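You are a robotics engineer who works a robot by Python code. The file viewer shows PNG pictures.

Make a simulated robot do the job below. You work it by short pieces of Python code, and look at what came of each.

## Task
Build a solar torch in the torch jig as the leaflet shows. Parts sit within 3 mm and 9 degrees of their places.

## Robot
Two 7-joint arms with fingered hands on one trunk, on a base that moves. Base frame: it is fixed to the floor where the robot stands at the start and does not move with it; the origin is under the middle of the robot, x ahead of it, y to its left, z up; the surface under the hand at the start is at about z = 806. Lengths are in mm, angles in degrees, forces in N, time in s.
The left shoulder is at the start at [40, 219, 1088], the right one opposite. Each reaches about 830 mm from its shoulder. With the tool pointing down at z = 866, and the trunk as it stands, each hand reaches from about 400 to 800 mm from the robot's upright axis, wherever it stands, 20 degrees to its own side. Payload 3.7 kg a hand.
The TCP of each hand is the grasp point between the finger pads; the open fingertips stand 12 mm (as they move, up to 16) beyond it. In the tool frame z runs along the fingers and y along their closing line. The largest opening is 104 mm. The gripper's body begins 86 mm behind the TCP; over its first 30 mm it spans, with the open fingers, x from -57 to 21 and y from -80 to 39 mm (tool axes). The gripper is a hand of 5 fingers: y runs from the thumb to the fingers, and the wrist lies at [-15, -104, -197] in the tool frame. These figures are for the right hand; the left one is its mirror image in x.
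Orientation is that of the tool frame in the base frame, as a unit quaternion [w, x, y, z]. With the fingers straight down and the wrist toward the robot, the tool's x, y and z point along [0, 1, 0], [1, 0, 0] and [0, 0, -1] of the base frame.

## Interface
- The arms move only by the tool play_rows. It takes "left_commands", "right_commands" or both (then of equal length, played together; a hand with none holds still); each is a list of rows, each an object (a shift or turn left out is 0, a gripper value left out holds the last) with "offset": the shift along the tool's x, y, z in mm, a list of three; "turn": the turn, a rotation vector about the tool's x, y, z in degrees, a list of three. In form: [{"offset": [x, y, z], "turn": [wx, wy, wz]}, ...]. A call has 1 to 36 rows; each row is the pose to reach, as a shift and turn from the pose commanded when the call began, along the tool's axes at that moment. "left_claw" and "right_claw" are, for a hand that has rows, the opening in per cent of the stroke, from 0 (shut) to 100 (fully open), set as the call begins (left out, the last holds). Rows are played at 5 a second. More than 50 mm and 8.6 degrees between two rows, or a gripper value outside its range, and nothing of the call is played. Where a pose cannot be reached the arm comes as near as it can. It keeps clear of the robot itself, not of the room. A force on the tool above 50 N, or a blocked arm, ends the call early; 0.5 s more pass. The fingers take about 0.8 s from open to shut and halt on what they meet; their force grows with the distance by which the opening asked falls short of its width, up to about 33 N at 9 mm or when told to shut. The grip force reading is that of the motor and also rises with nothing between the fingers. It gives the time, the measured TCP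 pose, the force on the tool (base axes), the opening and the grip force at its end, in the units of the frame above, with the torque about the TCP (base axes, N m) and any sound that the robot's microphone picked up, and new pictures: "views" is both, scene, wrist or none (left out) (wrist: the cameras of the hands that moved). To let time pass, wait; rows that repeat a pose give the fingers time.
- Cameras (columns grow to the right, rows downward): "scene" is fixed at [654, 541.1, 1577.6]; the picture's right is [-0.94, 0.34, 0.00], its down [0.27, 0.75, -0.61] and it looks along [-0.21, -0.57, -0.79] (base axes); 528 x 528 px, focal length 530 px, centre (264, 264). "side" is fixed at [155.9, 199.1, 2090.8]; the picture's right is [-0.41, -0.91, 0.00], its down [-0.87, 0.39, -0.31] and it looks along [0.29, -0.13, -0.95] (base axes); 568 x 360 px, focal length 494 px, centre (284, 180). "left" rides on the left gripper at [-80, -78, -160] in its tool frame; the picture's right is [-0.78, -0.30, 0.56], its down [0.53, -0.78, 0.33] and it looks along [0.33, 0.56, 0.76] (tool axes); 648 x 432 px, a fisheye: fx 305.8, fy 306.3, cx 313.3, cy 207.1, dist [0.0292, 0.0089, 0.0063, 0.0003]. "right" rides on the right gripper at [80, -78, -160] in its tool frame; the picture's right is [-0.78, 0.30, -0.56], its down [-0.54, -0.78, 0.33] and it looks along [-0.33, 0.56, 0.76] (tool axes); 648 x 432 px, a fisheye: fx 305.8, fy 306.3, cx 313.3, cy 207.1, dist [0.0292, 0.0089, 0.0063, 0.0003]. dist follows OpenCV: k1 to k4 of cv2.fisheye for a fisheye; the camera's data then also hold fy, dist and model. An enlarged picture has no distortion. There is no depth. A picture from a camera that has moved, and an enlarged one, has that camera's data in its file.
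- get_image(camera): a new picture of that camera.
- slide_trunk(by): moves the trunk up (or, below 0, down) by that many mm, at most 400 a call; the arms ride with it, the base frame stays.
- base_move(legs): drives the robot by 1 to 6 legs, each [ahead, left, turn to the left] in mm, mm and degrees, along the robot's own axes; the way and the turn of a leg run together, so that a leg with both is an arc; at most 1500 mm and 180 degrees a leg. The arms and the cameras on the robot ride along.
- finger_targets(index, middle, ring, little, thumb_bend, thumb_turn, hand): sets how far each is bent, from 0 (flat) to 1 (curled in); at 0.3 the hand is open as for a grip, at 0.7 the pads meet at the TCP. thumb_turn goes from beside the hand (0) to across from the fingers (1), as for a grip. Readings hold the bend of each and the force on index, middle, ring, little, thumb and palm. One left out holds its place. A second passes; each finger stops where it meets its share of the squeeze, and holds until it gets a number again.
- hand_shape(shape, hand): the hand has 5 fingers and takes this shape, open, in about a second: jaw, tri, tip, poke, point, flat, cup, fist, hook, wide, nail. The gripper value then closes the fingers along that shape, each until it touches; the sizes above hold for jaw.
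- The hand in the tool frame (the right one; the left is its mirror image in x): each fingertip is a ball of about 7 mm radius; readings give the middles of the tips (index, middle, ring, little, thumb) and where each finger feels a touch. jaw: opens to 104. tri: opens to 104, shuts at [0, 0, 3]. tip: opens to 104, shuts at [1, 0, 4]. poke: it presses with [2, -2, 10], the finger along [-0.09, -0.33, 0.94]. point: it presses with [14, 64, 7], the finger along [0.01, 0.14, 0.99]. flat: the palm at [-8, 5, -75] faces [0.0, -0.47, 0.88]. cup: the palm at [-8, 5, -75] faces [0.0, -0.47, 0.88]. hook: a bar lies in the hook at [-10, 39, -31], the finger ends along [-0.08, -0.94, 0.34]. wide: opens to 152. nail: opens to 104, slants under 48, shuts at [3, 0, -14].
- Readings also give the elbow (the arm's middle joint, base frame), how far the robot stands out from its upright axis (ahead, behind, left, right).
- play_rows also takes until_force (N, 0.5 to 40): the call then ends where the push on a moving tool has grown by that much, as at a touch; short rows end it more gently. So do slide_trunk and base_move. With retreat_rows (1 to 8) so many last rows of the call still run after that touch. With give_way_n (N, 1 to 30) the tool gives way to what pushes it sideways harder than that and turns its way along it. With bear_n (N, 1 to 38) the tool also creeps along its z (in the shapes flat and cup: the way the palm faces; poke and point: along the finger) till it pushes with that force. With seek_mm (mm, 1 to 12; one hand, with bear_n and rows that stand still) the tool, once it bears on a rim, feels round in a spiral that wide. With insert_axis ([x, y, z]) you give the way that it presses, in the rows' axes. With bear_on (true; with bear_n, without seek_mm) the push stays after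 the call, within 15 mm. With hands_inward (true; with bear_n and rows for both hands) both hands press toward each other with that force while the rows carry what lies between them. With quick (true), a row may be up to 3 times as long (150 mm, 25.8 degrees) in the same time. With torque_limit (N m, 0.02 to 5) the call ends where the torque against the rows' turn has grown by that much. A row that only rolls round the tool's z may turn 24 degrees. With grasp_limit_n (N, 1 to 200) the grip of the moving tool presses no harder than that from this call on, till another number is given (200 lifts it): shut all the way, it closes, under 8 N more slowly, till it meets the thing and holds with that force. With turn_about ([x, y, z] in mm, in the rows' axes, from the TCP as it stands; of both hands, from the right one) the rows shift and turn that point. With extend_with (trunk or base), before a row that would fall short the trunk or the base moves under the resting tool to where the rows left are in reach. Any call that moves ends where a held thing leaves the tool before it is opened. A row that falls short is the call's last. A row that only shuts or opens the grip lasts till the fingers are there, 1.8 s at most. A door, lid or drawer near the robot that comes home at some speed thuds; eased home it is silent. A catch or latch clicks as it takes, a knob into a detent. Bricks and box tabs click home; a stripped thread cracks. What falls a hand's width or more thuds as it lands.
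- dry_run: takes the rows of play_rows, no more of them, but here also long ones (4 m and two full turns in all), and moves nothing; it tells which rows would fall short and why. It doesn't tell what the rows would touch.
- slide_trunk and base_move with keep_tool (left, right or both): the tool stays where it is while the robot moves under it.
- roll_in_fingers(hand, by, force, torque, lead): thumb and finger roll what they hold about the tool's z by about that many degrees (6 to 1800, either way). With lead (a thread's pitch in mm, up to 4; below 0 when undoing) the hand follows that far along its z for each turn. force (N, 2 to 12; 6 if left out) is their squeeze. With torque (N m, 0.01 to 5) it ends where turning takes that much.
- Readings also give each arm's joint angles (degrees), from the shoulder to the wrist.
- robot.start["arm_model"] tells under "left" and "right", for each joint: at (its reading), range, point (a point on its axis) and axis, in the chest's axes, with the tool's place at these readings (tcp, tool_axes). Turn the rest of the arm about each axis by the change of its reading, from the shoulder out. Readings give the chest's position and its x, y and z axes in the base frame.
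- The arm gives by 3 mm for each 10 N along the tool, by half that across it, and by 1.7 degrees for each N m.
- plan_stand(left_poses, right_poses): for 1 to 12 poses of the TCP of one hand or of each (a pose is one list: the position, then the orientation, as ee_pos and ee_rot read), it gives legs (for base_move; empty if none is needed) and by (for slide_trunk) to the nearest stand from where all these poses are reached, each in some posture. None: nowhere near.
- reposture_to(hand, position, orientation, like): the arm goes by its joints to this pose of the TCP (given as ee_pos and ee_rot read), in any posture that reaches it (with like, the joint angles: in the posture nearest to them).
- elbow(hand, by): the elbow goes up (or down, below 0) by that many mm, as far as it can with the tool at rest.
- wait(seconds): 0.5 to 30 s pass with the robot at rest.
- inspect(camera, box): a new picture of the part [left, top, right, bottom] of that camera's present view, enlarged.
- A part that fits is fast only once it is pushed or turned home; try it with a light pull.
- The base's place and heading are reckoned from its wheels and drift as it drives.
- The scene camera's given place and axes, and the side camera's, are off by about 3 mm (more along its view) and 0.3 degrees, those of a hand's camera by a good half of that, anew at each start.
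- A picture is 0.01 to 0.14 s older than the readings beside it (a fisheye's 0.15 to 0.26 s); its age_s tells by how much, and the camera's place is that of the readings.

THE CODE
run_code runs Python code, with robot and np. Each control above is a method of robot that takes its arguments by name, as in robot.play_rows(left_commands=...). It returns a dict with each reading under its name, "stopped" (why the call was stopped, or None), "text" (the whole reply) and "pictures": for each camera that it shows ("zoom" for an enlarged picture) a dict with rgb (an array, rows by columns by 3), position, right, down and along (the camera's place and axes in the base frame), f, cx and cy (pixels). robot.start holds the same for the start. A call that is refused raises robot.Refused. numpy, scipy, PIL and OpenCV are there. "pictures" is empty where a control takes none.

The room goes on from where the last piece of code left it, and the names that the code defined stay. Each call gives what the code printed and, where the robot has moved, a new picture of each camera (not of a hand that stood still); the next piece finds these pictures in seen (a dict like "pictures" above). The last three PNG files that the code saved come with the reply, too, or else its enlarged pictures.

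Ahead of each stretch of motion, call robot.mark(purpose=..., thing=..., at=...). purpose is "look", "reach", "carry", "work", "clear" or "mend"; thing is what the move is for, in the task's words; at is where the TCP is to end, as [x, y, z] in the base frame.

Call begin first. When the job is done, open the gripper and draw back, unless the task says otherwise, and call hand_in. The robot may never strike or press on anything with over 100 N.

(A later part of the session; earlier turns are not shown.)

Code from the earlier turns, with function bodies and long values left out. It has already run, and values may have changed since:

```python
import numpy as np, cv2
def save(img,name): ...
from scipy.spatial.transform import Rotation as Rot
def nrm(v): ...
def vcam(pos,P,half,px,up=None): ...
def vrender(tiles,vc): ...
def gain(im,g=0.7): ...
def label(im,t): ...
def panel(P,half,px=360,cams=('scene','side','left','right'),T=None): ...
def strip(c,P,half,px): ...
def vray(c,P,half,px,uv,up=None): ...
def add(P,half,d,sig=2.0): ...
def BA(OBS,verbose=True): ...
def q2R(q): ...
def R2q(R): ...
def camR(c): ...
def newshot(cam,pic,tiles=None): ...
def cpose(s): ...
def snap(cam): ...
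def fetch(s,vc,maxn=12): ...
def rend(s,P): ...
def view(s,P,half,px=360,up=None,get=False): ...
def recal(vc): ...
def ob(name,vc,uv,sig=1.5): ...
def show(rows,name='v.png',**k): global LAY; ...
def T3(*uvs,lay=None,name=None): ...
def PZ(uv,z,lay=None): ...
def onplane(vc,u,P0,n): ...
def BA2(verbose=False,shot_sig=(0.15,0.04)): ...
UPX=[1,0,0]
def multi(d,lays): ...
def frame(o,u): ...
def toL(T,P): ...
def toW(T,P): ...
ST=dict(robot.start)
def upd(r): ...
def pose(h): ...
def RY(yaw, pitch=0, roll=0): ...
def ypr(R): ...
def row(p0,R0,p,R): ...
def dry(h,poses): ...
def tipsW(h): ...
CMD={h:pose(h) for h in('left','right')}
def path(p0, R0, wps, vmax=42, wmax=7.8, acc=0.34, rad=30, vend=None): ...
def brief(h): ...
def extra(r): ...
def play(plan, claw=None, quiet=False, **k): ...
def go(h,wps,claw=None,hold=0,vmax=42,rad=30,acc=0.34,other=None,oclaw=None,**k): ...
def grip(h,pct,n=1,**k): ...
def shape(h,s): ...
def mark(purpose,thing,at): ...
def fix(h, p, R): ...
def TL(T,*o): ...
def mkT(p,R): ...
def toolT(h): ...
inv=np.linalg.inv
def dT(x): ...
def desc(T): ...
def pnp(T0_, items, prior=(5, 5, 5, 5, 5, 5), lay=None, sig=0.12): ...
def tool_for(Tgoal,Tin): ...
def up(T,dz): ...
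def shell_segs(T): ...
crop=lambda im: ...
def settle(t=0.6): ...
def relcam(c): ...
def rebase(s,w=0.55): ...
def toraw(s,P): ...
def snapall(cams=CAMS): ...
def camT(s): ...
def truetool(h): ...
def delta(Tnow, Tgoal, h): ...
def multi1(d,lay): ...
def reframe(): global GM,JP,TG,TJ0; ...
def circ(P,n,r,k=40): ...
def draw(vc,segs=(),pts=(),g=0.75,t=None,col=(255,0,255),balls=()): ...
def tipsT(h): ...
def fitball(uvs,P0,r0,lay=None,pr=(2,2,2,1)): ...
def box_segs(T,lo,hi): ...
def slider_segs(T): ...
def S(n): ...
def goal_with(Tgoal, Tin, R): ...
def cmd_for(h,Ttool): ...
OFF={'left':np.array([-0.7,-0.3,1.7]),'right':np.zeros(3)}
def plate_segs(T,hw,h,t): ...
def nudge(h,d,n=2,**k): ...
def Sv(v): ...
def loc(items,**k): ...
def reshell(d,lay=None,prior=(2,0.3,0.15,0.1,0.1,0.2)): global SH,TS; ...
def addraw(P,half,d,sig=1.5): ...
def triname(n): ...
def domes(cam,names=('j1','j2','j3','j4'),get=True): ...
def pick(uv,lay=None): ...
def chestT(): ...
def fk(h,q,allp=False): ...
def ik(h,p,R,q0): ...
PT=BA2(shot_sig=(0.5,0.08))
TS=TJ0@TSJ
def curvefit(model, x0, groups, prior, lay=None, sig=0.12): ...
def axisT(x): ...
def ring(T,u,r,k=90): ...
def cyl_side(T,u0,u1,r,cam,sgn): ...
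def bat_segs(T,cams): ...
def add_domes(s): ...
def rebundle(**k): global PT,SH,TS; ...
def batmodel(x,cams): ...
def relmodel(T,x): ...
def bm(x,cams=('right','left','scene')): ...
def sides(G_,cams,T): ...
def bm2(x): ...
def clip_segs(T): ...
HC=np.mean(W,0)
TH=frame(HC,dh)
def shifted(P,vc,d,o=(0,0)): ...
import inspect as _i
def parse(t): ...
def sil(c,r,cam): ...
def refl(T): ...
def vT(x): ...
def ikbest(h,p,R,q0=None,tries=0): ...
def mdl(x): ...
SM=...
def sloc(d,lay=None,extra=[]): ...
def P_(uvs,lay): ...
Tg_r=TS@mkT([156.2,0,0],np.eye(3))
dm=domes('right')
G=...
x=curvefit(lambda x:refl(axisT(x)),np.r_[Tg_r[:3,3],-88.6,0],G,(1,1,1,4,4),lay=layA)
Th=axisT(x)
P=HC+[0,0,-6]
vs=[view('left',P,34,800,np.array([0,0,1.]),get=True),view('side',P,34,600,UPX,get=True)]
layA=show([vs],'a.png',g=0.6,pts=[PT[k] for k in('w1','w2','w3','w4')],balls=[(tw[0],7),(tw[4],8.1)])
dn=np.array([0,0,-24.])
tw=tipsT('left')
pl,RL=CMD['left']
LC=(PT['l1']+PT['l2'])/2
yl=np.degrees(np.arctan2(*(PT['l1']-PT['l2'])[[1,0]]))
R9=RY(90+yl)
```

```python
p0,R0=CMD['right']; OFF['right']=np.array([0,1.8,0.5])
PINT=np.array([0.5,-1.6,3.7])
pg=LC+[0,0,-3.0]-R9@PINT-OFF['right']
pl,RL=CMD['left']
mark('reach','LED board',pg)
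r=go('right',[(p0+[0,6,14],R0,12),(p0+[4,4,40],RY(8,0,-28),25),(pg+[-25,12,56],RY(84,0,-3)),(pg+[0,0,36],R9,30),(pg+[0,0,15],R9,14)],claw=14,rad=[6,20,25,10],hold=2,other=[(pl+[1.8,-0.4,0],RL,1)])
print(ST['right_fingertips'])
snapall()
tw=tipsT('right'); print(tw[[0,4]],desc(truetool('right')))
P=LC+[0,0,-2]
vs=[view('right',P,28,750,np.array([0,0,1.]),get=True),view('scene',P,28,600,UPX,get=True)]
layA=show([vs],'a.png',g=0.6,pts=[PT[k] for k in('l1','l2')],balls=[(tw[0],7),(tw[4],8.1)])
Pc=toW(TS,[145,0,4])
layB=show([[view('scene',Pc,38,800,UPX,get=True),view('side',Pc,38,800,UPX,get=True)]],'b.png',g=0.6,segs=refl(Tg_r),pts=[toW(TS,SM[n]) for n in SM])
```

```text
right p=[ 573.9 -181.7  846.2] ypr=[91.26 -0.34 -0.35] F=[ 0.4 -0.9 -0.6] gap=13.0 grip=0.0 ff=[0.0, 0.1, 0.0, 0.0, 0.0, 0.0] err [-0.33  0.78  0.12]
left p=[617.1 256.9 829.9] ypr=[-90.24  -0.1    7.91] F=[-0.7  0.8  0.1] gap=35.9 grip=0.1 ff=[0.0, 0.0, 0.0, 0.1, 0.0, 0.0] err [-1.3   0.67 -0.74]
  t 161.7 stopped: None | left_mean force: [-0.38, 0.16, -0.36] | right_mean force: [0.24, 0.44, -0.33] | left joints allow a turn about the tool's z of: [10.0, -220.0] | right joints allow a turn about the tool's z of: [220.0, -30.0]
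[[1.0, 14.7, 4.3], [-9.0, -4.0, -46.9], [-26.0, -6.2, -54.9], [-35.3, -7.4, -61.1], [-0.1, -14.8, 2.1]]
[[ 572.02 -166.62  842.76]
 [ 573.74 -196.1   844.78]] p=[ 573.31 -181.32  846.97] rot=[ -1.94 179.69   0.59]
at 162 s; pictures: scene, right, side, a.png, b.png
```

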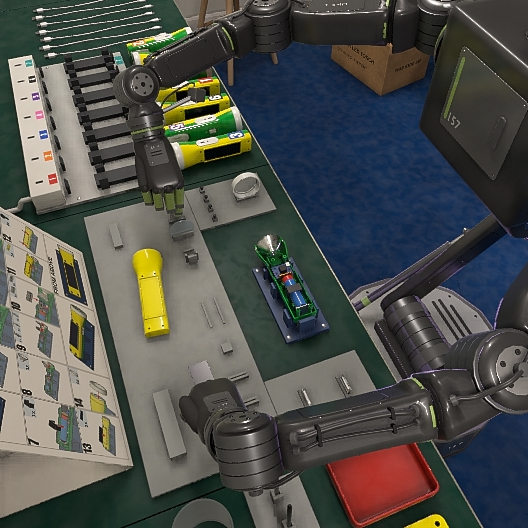

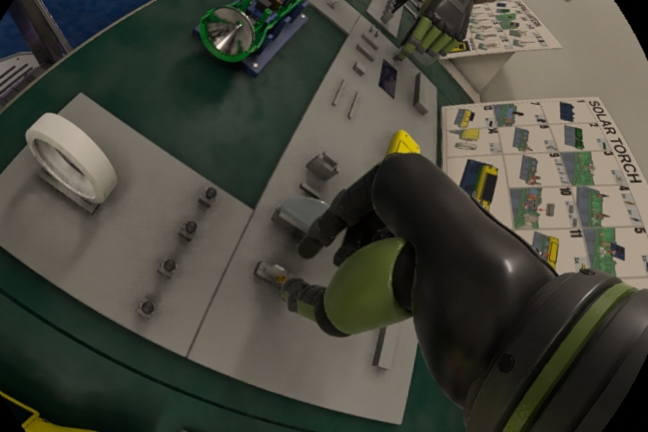

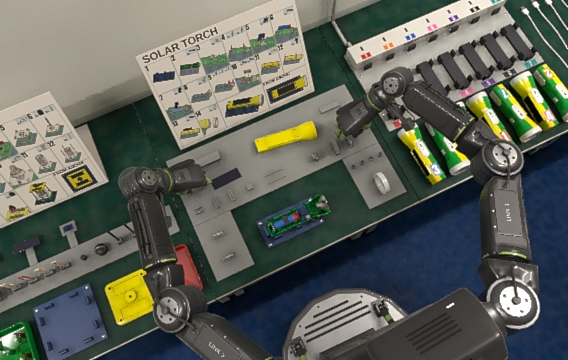

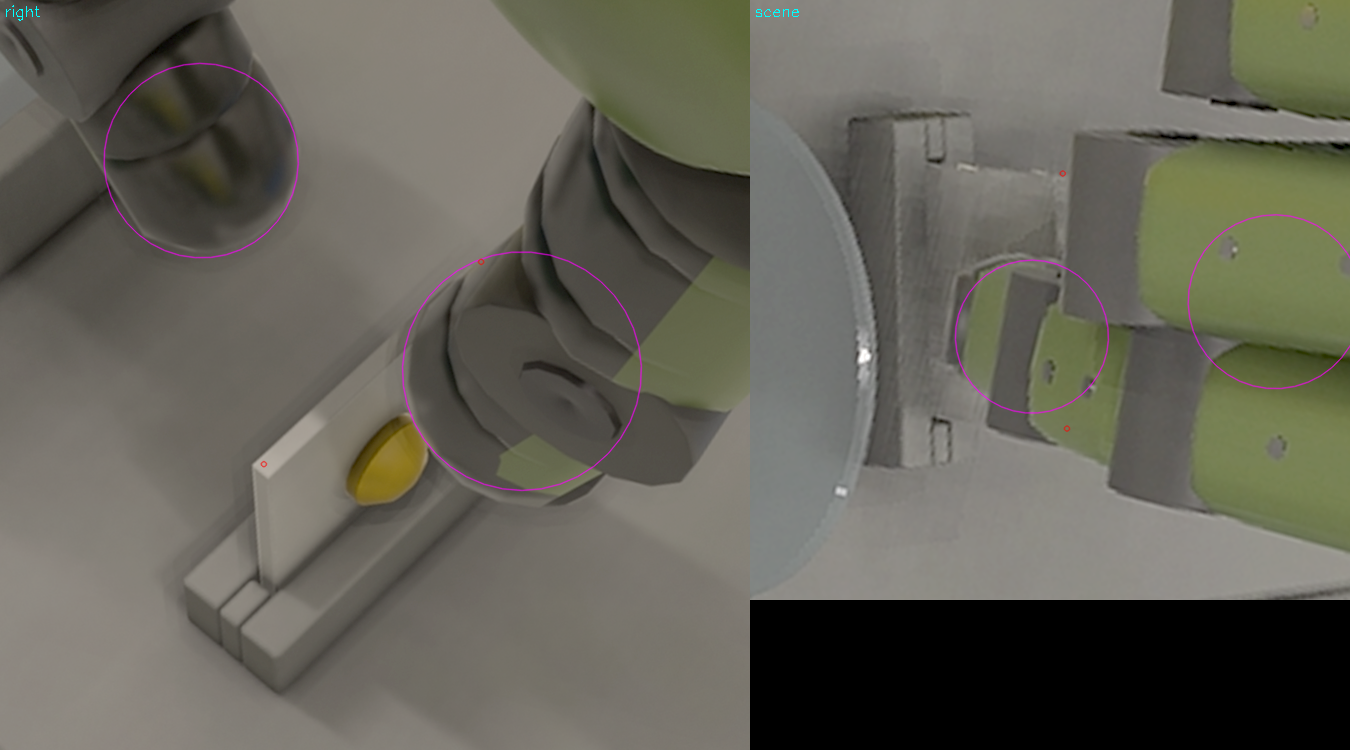

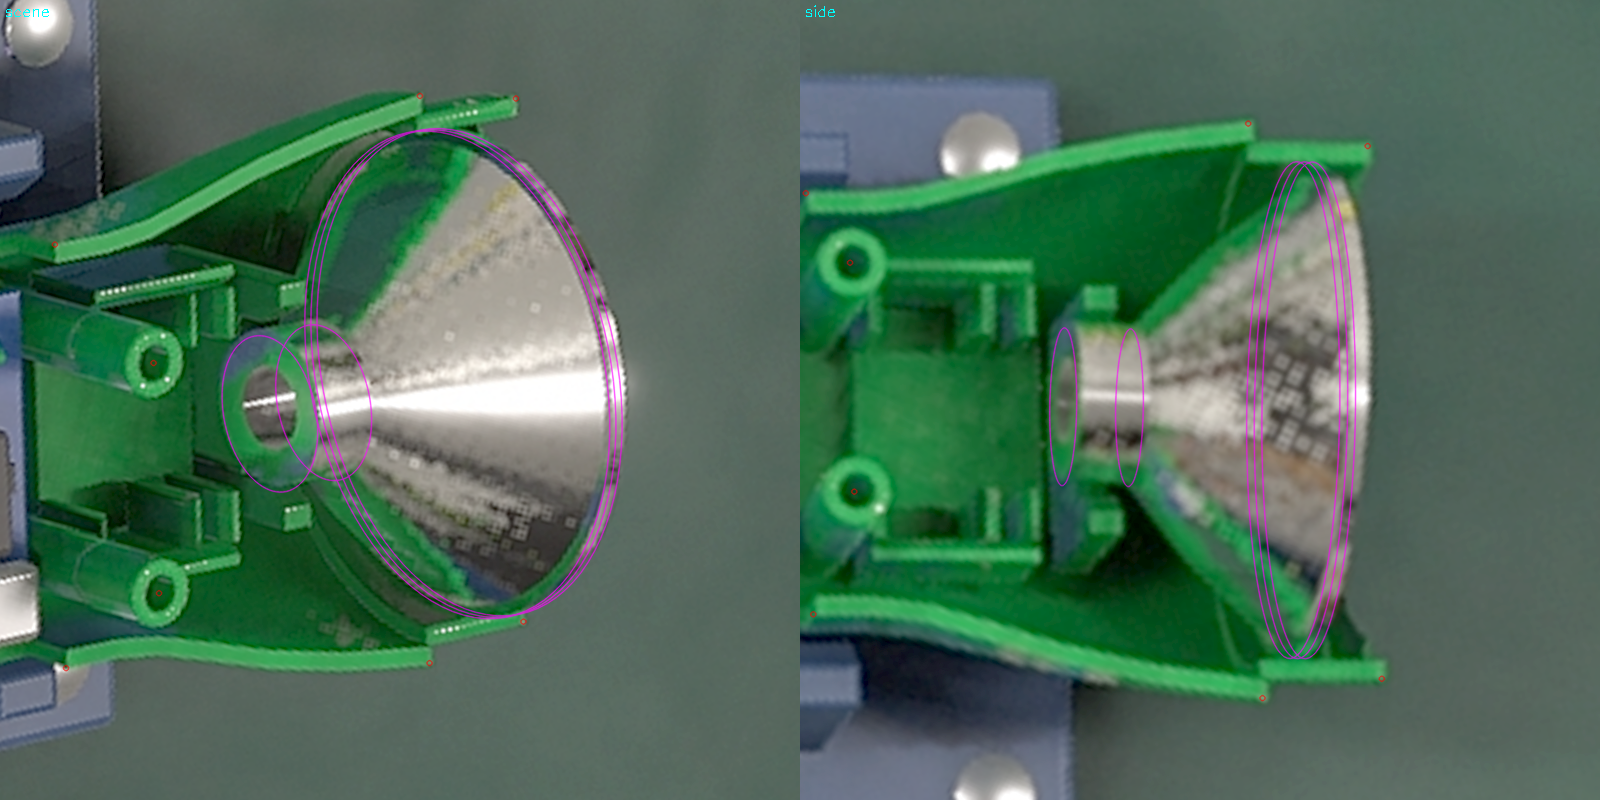

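```python
Pc=toW(TS,[152,0,-2])
dm=domes('right')
layC=show([[view('right',Pc,36,900,np.array([0,0,1.]),get=True),view('side',toW(TS,[148,0,4]),30,800,UPX)]],'c.png',g=0.6,pts=[toW(TS,SM[n]) for n in SM])
```

```text
right domes [('j1', [-0.6, 1.0])]
at 162 s; pictures: c.png
```

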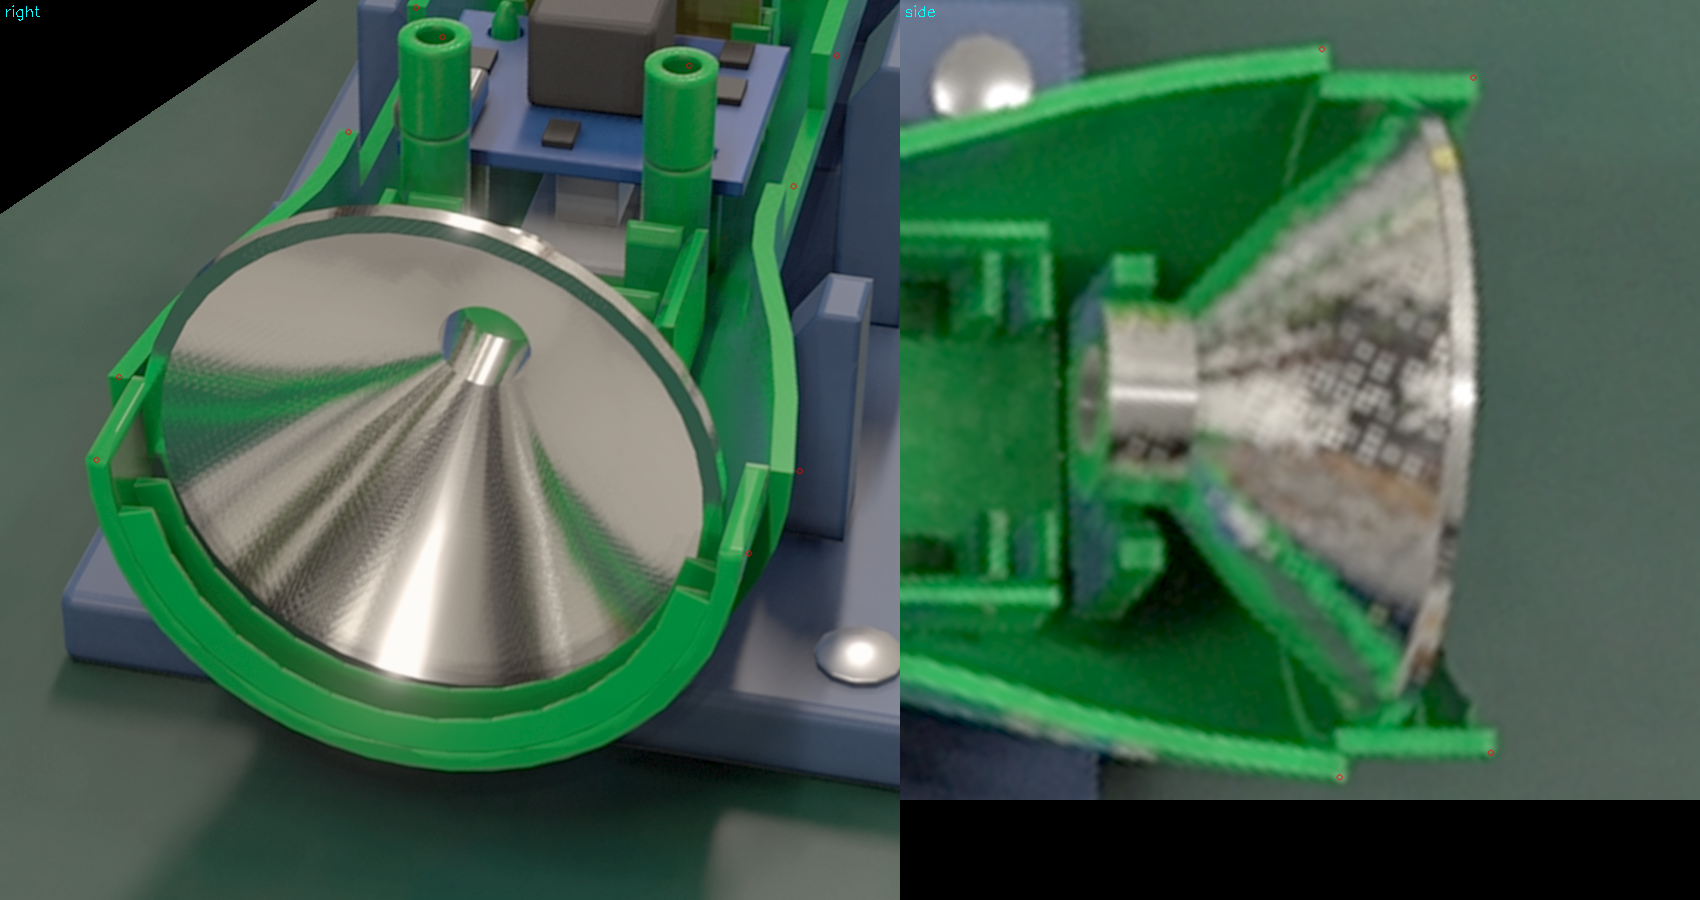

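```python
sloc(dict(fn=(435,33),ff=(681,63),hn=(111,375),hf=(793,473),tn=(89,459),tf=(742,556),nff=(787,185)),layC,extra=dm+[(PT['l2'],pick((261,471),layA))])
G=[[(190,290),(250,241),(350,215),(450,222),(560,262),(650,340),(700,415),(1445,125),(1467,200),(1477,330),(1472,450),(1455,580),(1435,660)],[(350,205),(450,209),(560,250),(650,325),(1425,130),(1447,230),(1453,350),(1447,480),(1425,610)],[(163,400),(175,330),(240,262),(350,231),(450,241),(560,283),(650,365),(700,470),(703,540),(470,686),(300,640),(200,545)],[(1109,380),(1105,320),(1100,460)],[(1198,385)]]
def m2(x):
    T=axisT(x[:5]); return [ring(T,0,x[6]),ring(T,-1.5,x[6]),ring(T,0,x[5]),ring(T,-23.7,7.5),ring(T,-17.3,7.5)]
x=curvefit(m2,np.r_[Tg_r[:3,3],-88.6,0,22.2,23.7],G,(1,1,1,4,4,0.5,0.2),lay=layC)
Th=axisT(x[:5]); TRs=Th.copy(); print('in shell',desc(inv(TS)@Th),'neck rear',toL(TS,toW(Th,[-23.7,0,0])),'rim top',toL(TS,toW(Th,[0,0,23.7])))
tw=tipsT('right'); print(tw[[0,4]],desc(truetool('right')))
vr=view('right',LC+[0,0,-8],22,700,np.array([0,0,1.]),get=True)
TL=mkT(LC,Rot.from_euler('z',yl-90,degrees=True).as_matrix())
layA=show([[vr]],'a.png',g=0.6,segs=box_segs(TL,(-0.8,-12,-24),(0.8,12,0)))
```

```text
loc right [ 0.39 -0.98 -0.25 -0.26  0.05 -0.07] res [0.15 0.1  0.08 0.18 0.03 0.19 0.09 0.05 0.05]
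OFF right [-0.66  1.19  1.57]
fit [434.48 -38.79 841.94 -90.31   2.42  22.44  23.85] sd [0.06 0.1  0.09 0.16 0.29 0.07 0.09] res [-0.42 -0.1  -0.01  0.09  0.29 -0.07 -0.09 -0.17 -0.28 -0.27 -0.18 -0.13 -0.08 -0.04  0.17  0.17 -0.13  0.05  0.06  0.05  0.02  0.16 -0.51  0.12  0.18 -0.01
 -0.15  0.07 -0.09 -0.1   0.07 -0.24  0.4   0.18  0.35  0.26  0.44 -0.05]
in shell p=[156.55  -0.21  -0.93] rot=[-0.17  2.44 -1.71] neck rear [132.88   0.49   0.08] rim top [157.56  -0.16  22.75]
[[ 572.31 -166.59  843.39]
 [ 573.98 -196.07  845.5 ]] p=[ 573.57 -181.29  847.65] rot=[ -1.77 179.54   0.29]
at 162 s; pictures: a.png
```

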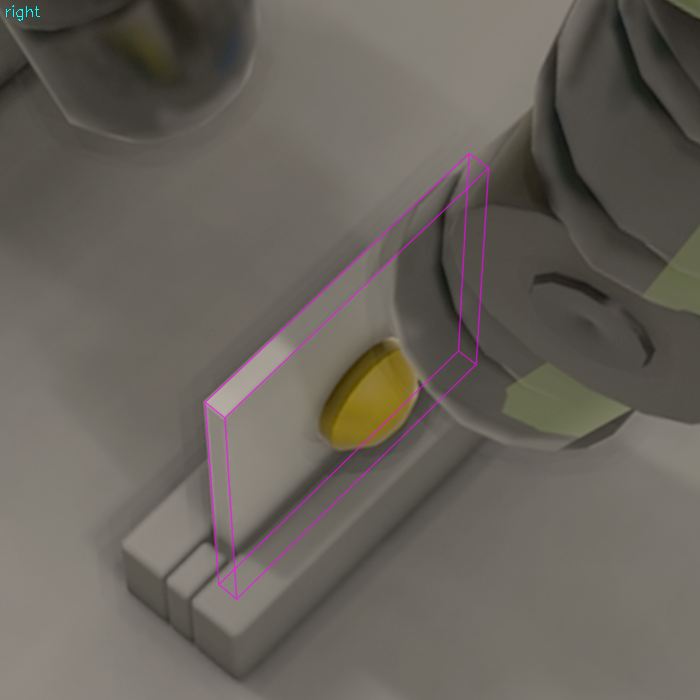

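```python
p0,R0=CMD['right']; d=np.array([0.5,0.5,-15.4])
mark('reach','LED board',p0+d)
r=go('right',[(p0+d,R0,6)],hold=1,until_force=3)
r=play({'right':[CMD['right']]*4,'left':[CMD['left']]*4},{'right':0,'left':0},grasp_limit_n=6)
print(ST['right_fingertips'],ST['left_fingertips'])
snapall(['left','right'])
vs=[view('right',LC+[0,0,-6],24,700,np.array([0,0,1.]),get=True),view('left',HC+[0,0,-8],28,700,np.array([0,0,1.]),get=True)]
layA=show([vs],'a.png',g=0.6,segs=box_segs(TL,(-0.8,-12,-24),(0.8,12,0)),pts=[PT[k] for k in('w1','w2','w3','w4')])
```

```text
right p=[ 575.  -181.7  831.9] ypr=[91.26 -0.34 -0.35] F=[ 0.4  0.2 -0.2] gap=13.0 grip=0.1 ff=[0.0, 0.0, 0.0, 0.1, 0.1, 0.1] err [0.27 0.28 1.22]
  t 163.1 stopped: None | right joints allow a turn about the tool's z of: [220.0, -30.0]
right p=[ 575.  -181.8  831.8] ypr=[91.15 -0.34 -0.35] F=[0.5 0.4 0.4] gap=0.1 grip=5.8 ff=[5.8, 0.0, 0.1, 0.0, 5.7, 0.0] err [0.27 0.18 1.12]
left p=[617.1 256.7 830. ] ypr=[-90.24  -0.1    7.91] F=[ 0.1 -0.9  0.2] gap=21.1 grip=6.0 ff=[5.3, 0.0, 0.1, 0.0, 5.3, 0.1] err [-1.3   0.47 -0.64]
  t 165.2 stopped: None | left_mean force: [0.05, 0.01, 0.32] | left_touch: [[-0.3, 13.3, 3.5], -, -, -, [0.0, -11.1, 3.6]] | right_mean force: [0.08, 0.06, -0.02] | right_touch: [[2.0, 0.8, 4.4], -, -, -, [1.1, -1.4, 2.9]] | left joints allow a turn about the tool's z of: [10.0, -220.0] | right joints allow a turn about the tool's z of: [220.0, -30.0]
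[[1.6, 4.8, 3.7], [-8.8, -3.9, -57.7], [-23.9, -6.3, -63.3], [-36.5, -6.3, -69.9], [0.3, -7.1, 2.5]] [[0.5, 18.3, 4.7], [8.5, -4.1, -56.8], [24.6, -5.9, -63.8], [36.5, -7.0, -68.5], [-0.3, -16.8, 3.3]]
at 165 s; pictures: scene, right, left, side, a.png
```

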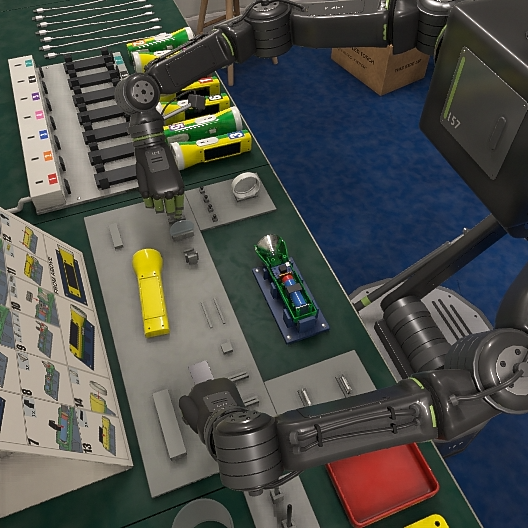

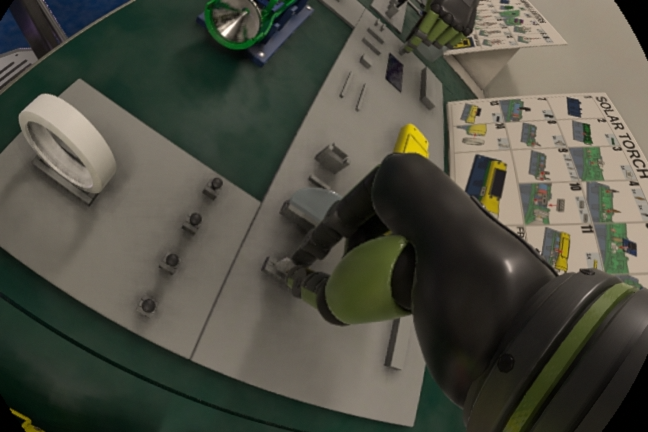

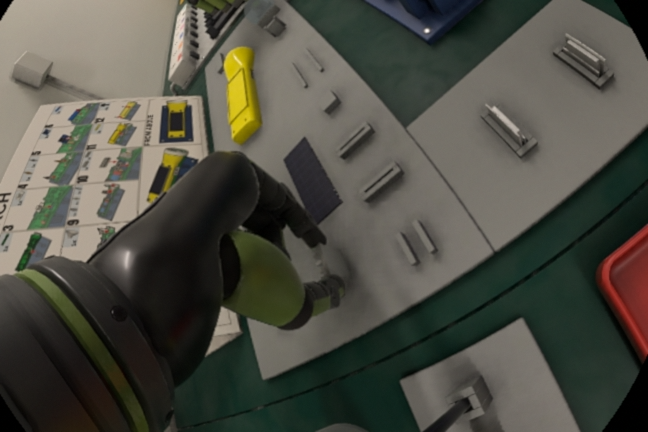

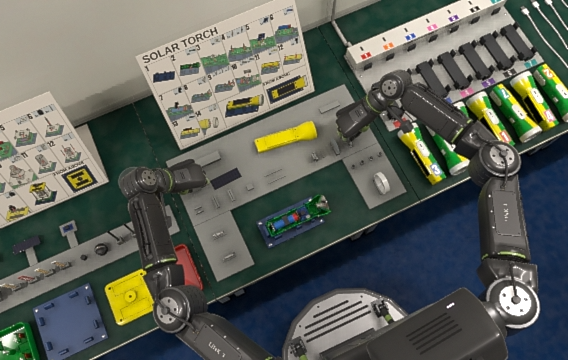

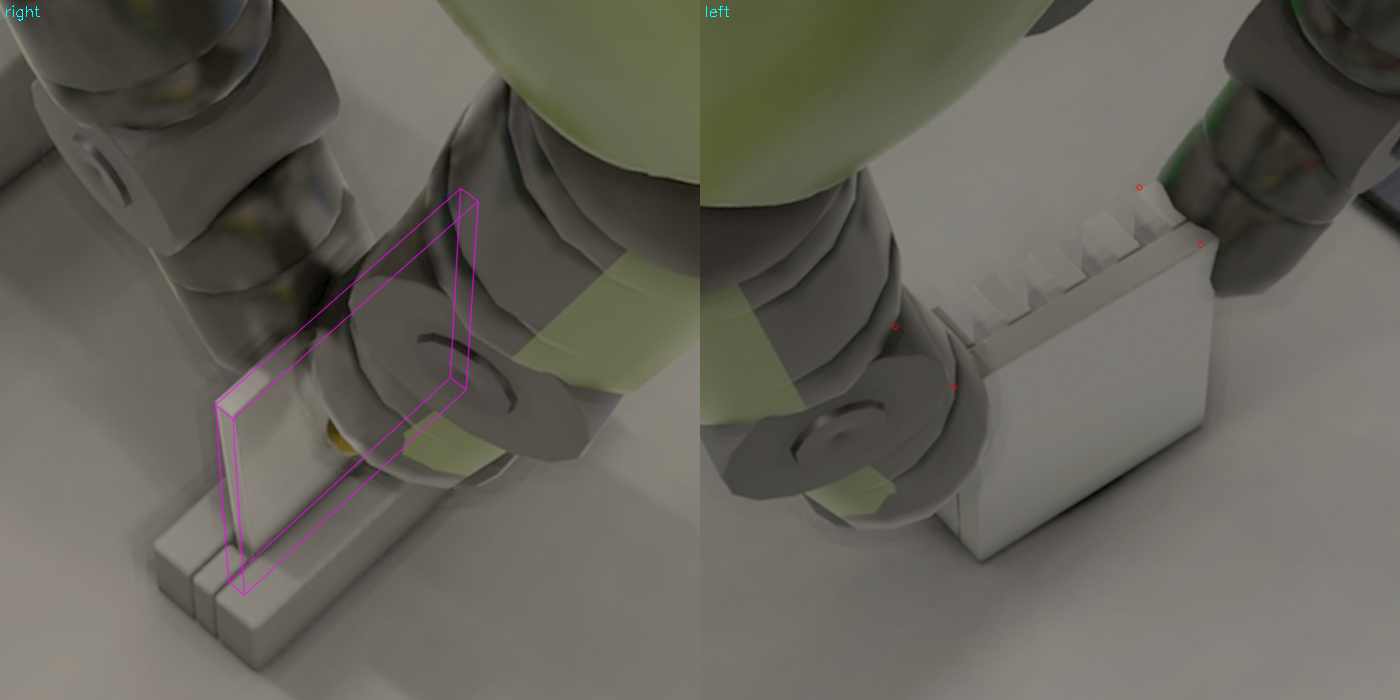

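```python
p0,R0=CMD['right']; pl,RL=CMD['left']
Tin_l=inv(truetool('right'))@TL
Tg_l=TS@mkT([127.3,0,13.0],np.eye(3))
ph,Rh=tool_for(up(Tg_l,15),Tin_l); OFF['right']=np.array([0.1,0.6,1.0]); ph=ph-OFF['right']; print(ph,ypr(Rh))
Rh=RY(91.4)
mark('carry','LED board',ph)
r=go('right',[(p0+[0,0,9],R0,6),(p0+[0,0,58],R0,25),(ph+[75,-12,20],Rh),(ph+[10,0,6],Rh,25),(ph,Rh,8)],rad=[3,20,40,6],hold=2,
     other=[(pl+[-1,0,12],RL,8),(pl+[-10,0,60],RL,25),(np.array([500,215,905.]),RY(-85,0,4))])
print(ST['right_fingertips'],ST['left_fingertips'])
snapall()
Th=truetool('right')@Tin_l; Pc=toW(TS,[127,0,10])
dm=domes('right')+domes('left')
vs=[view('right',Pc,30,800,np.array([0,0,1.]),get=True),view('left',Pc,30,800,np.array([0,0,1.]),get=True)]
vs2=[view('scene',Pc,30,600,UPX,get=True),view('side',Pc,30,600,UPX,get=True)]
layA=show([vs],'a.png',g=0.6,segs=box_segs(Th,(-0.8,-12,-24),(0.8,12,0)),pts=[toW(TS,SM[n]) for n in SM])
layB=show([vs2],'b.png',g=0.6,segs=box_segs(Th,(-0.8,-12,-24),(0.8,12,0)),pts=[toW(TS,SM[n]) for n in SM])
```

```text
[435.39  -9.61 870.58] [91.1  -0.29 -0.55]
right p=[434.7  -8.3 871.2] ypr=[91.38 -0.11 -0.23] F=[0.1 0.5 0.2] gap=0.1 grip=6.4 ff=[5.9, 0.0, 0.0, 0.0, 5.9, 0.0] err [-0.69  1.31  0.62]
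left p=[497.9 213.2 905.9] ypr=[-85.07  -0.05   3.78] F=[ 0.3  0.3 -0.4] gap=21.1 grip=5.0 ff=[5.3, 0.0, 0.1, 0.1, 5.3, 0.0] err [-2.1 -1.8  0.9]
  t 168.3 stopped: None | left_mean force: [-0.02, 0.5, -0.35] | left_touch: [[-0.2, 12.8, 4.3], -, -, -, [-0.6, -11.2, 2.7]] | right_mean force: [-0.52, 0.36, 0.14] | right_touch: [[2.4, 0.1, 3.5], -, -, -, [1.4, -1.0, 3.0]] | left joints allow a turn about the tool's z of: [130.0, -200.0] | right joints allow a turn about the tool's z of: [180.0, -150.0]
[[1.6, 4.8, 3.7], [-9.4, -3.3, -57.8], [-24.6, -3.7, -64.6], [-37.3, -6.3, -70.2], [0.8, -7.1, 3.6]] [[0.5, 18.3, 4.7], [7.8, -1.2, -59.4], [25.2, -4.2, -66.0], [37.2, -6.6, -70.6], [-0.3, -16.8, 3.3]]
right domes [('j3', [-0.49, 0.55])]
left domes [('j1', [-0.03, 0.14]), ('j3', [-0.03, 0.12]), ('j4', [-0.38, -0.17])]
at 168 s; pictures: scene, right, left, side, a.png, b.png
```

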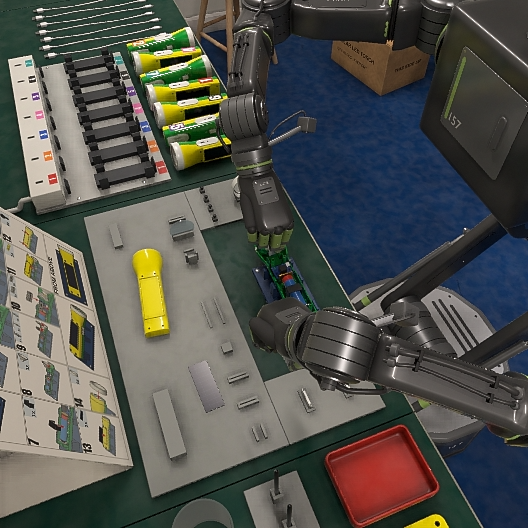

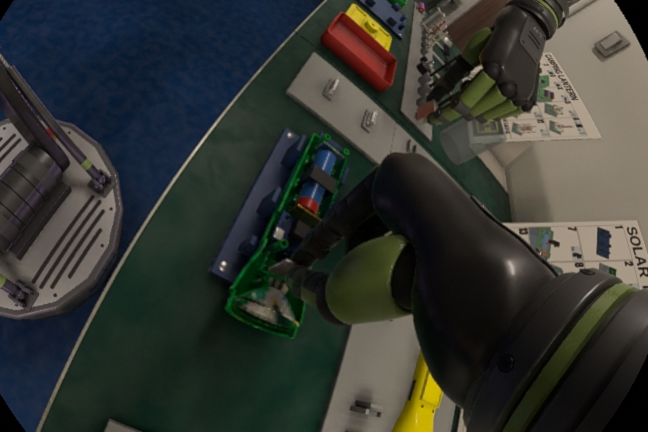

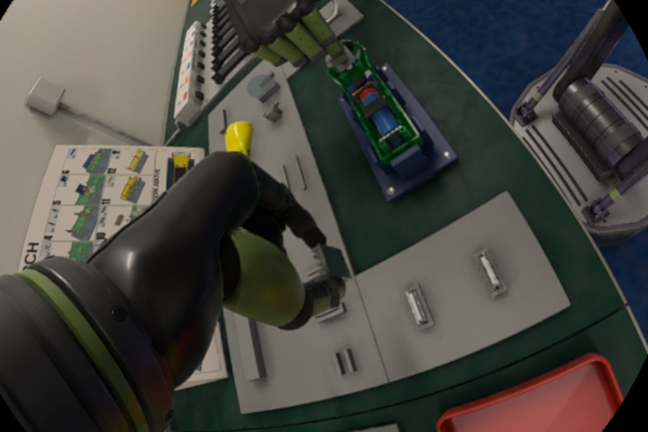

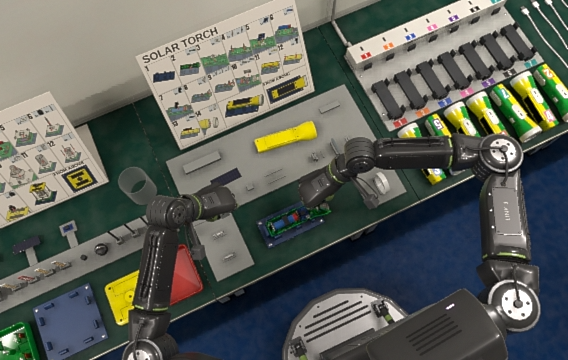

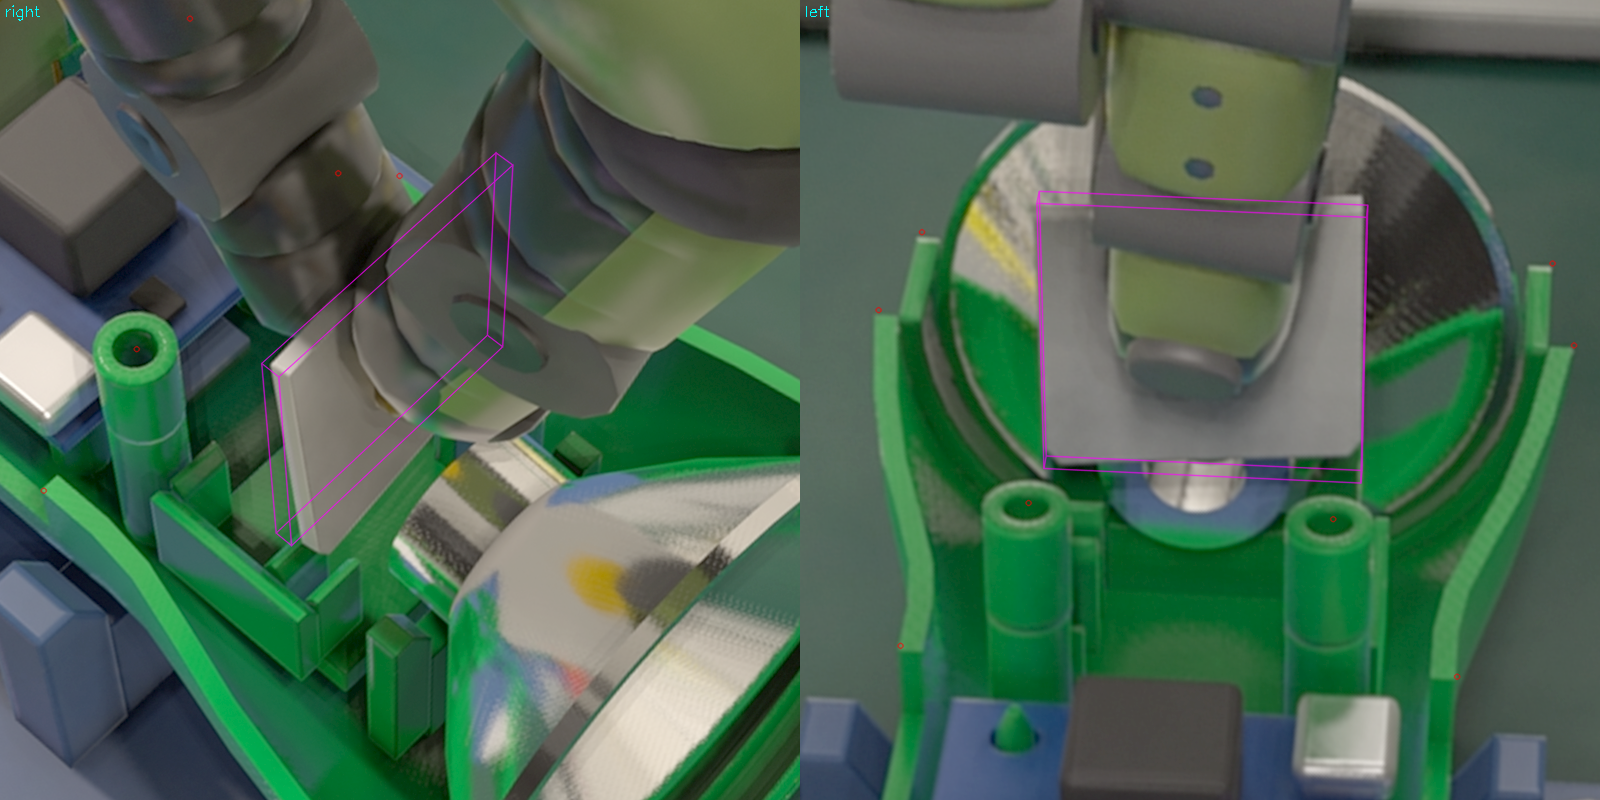

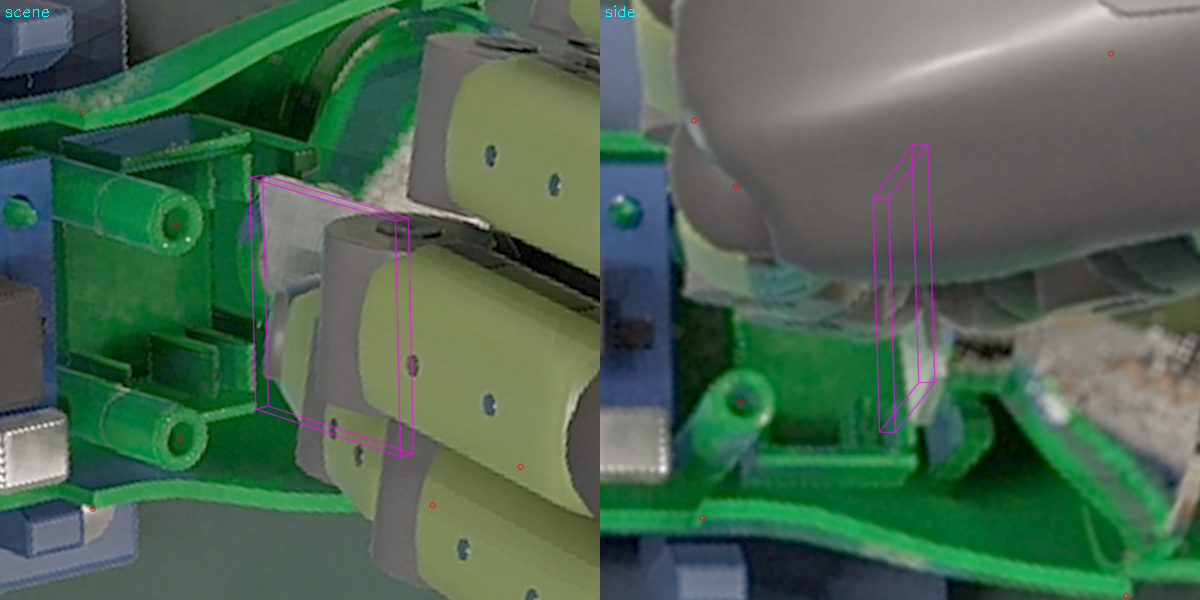

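```python
sloc(dict(fn=(135,346),nnf=(45,488)),layA,extra=[d for d in dm if d[1][0]['shot']['cam']=='right'])
sloc(dict(ff=(1026,505),fn=(1329,521),hf=(875,316),tf=(918,238),tn=(1551,266),hn=(1571,348),nff=(901,651),nnf=(1453,680)),layA,extra=[d for d in dm if d[1][0]['shot']['cam']=='left'])
Pb=toW(TS,[128.5,0,15]); Pn=toW(TS,[128.5,-8,10])
vs=[view('right',Pn,19,850,np.array([0,0,1.]),get=True),view('left',Pb,17,850,np.array([0,0,1.]),get=True)]
layA=show([vs],'a.png',g=0.6,pts=[toW(TS,SM[n]) for n in SM])
```

```text
loc right [-0.49 -0.06  1.07 -0.1   0.06  0.12] res [0.08 0.17 0.07]
OFF right [ 0.06  1.88 -0.07]
loc left [ 0.25  0.41 -0.23  0.11 -0.1   0.08] res [0.13 0.14 0.11 0.11 0.18 0.06 0.2  0.12 0.1  0.06 0.14]
OFF left [-1.4  -1.75  1.42]
OFF right [ 0.06  1.88 -0.07]
at 168 s; pictures: a.png
```

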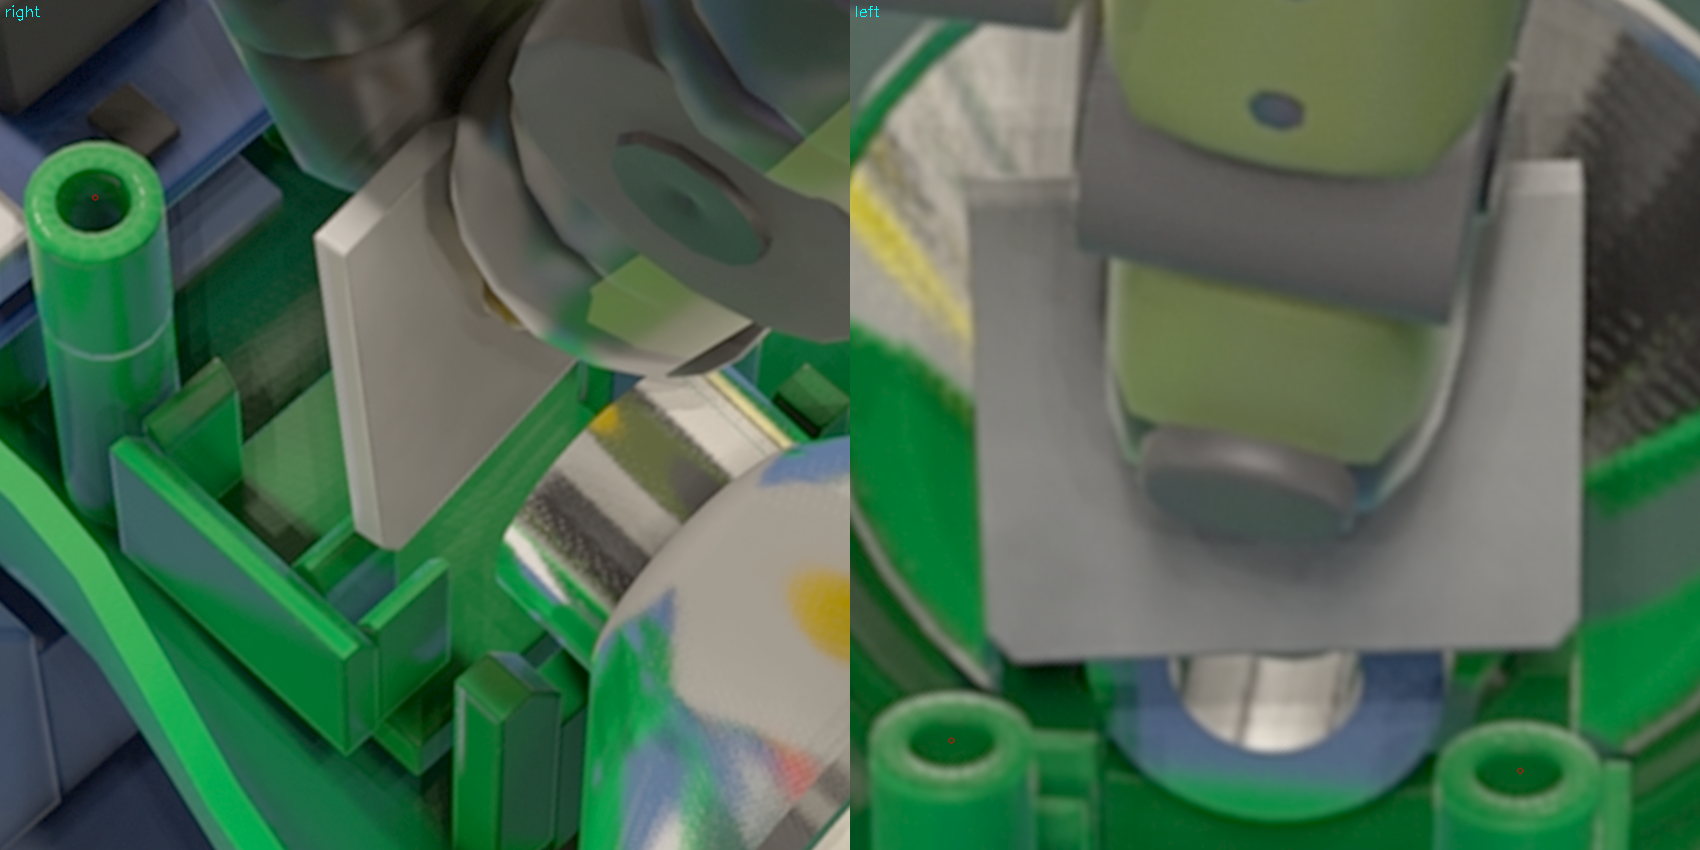

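```python
it=[((-0.8,-12,0),(314,235)),((0.8,-12,0),(345,258)),((-0.8,-12,-22.7),(355,530)),((0.8,-12,-22.7),(383,546)),((0.8,-10.8,-24),(398,550)),
((0.8,12,0),(969,179)),((-0.8,12,0),(970,208)),((0.8,-12,0),(1580,161)),((-0.8,-12,0),(1582,192)),((-0.8,12,-22.7),(988,632)),((-0.8,10.8,-24),(1016,664)),((-0.8,-12,-22.7),(1581,619)),((-0.8,-10.8,-24),(1552,647))]
Th=pnp(truetool('right')@Tin_l,it,lay=layA)
print(desc(inv(TS)@Th)); print('bottom corners',toL(TS,toW(Th,[[0,12,-24],[0,-12,-24]])))
for u in [(445,562),(365,627),(297,570),(218,360),(146,425)]:
    vc,uu=pick(u,layA); print(u,toL(TS,onplane(recal(vc),uu,toW(TS,[0,0,-1.7]),TS[:3,2])))
show([vs],'a.png',g=0.6,segs=box_segs(Th,(-0.8,-12,-24),(0.8,12,0))+[toW(TS,[[uu,-12.3,-1.7],[uu,12.3,-1.7]]) for uu in (114.45,125.2,129.4)]);
```

```text
pnp d [-0.16 -0.25  1.36 -0.61 -5.46  5.94] sd [0.11 0.06 0.08 0.18 0.26 0.45] res [0.06 0.23 0.1  0.16 0.25 0.08 0.21 0.11 0.21 0.32 0.13 0.22 0.09]
p=[125.86  -0.2   28.31] rot=[-0.93 -5.68  6.  ]
bottom corners [[127.01  11.47   4.17]
 [129.49 -12.4    4.68]]
(445, 562) [129.69  -7.91  -1.7 ]
(365, 627) [129.46 -12.96  -1.7 ]
(297, 570) [125.08 -13.11  -1.7 ]
(218, 360) [114.22  -7.85  -1.7 ]
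(146, 425) [114.38 -12.75  -1.7 ]
at 168 s; pictures: a.png
```

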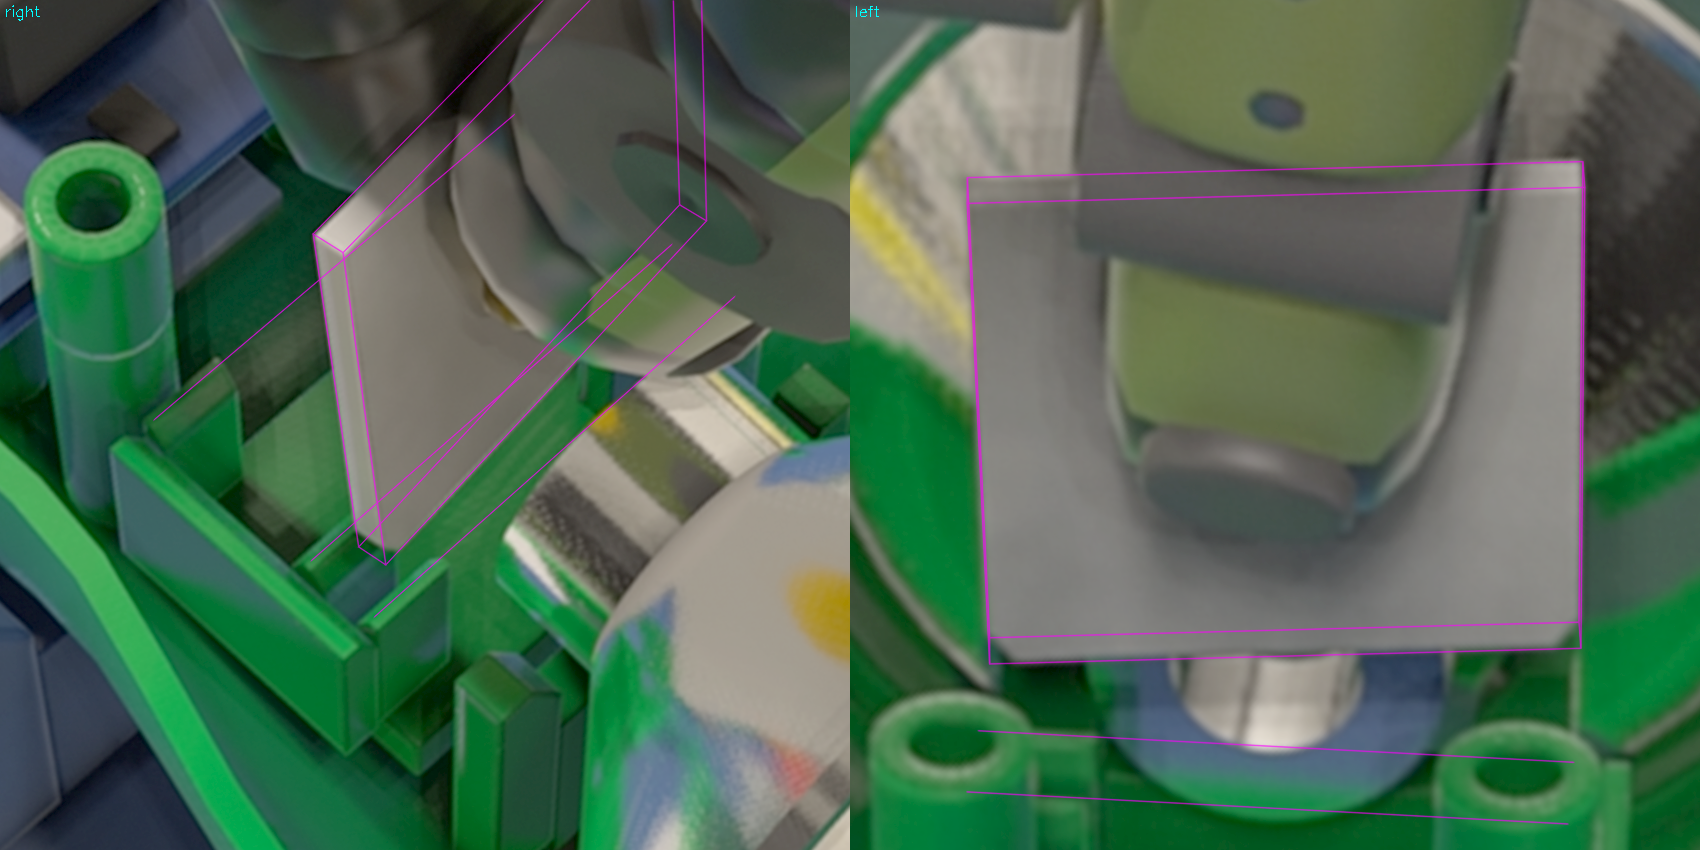

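```python
Tin_l=inv(truetool('right'))@Th
p1,R1=delta(Th,up(Tg_l,11.5),'right'); print(p1-CMD['right'][0],ypr(R1))
mark('carry','LED board',p1)
r=go('right',[(p1,R1,3)],hold=2)
snapall(['right','left'])
Th=truetool('right')@Tin_l
dm=domes('right')+domes('left')
Pb=toW(TS,[125,0,12]); Pn=toW(TS,[123,-8,8])
vs=[view('right',Pn,22,850,np.array([0,0,1.]),get=True),view('left',Pb,20,850,np.array([0,0,1.]),get=True)]
layA=show([vs],'a.png',g=0.6,pts=[toW(TS,SM[n]) for n in SM])
```

```text
[ 0.33 -1.57 -3.75] [85.45 -5.74 -0.64]
right p=[435.3  -8.3 866.5] ypr=[85.44 -5.76 -0.69] F=[ 0.5  0.  -0.9] gap=0.1 grip=5.6 ff=[5.8, 0.0, 0.1, 0.0, 5.8, 0.0] err [-0.42  2.88 -0.33]
  t 169.6 stopped: None | left_mean force: [-0.06, -0.53, 0.28] | left_touch: [[-0.2, 12.9, 3.7], -, -, -, [0.7, -10.5, 2.9]] | right_mean force: [0.14, -0.18, -0.11] | right_touch: [[0.6, 0.0, 3.1], -, -, -, [0.4, -1.3, 2.6]] | right joints allow a turn about the tool's z of: [170.0, -160.0]
right domes [('j3', [0.17, 0.19])]
left domes [('j1', [0.04, 0.18]), ('j3', [0.02, 0.18]), ('j4', [-0.29, -0.1])]
at 170 s; pictures: scene, right, side, a.png
```

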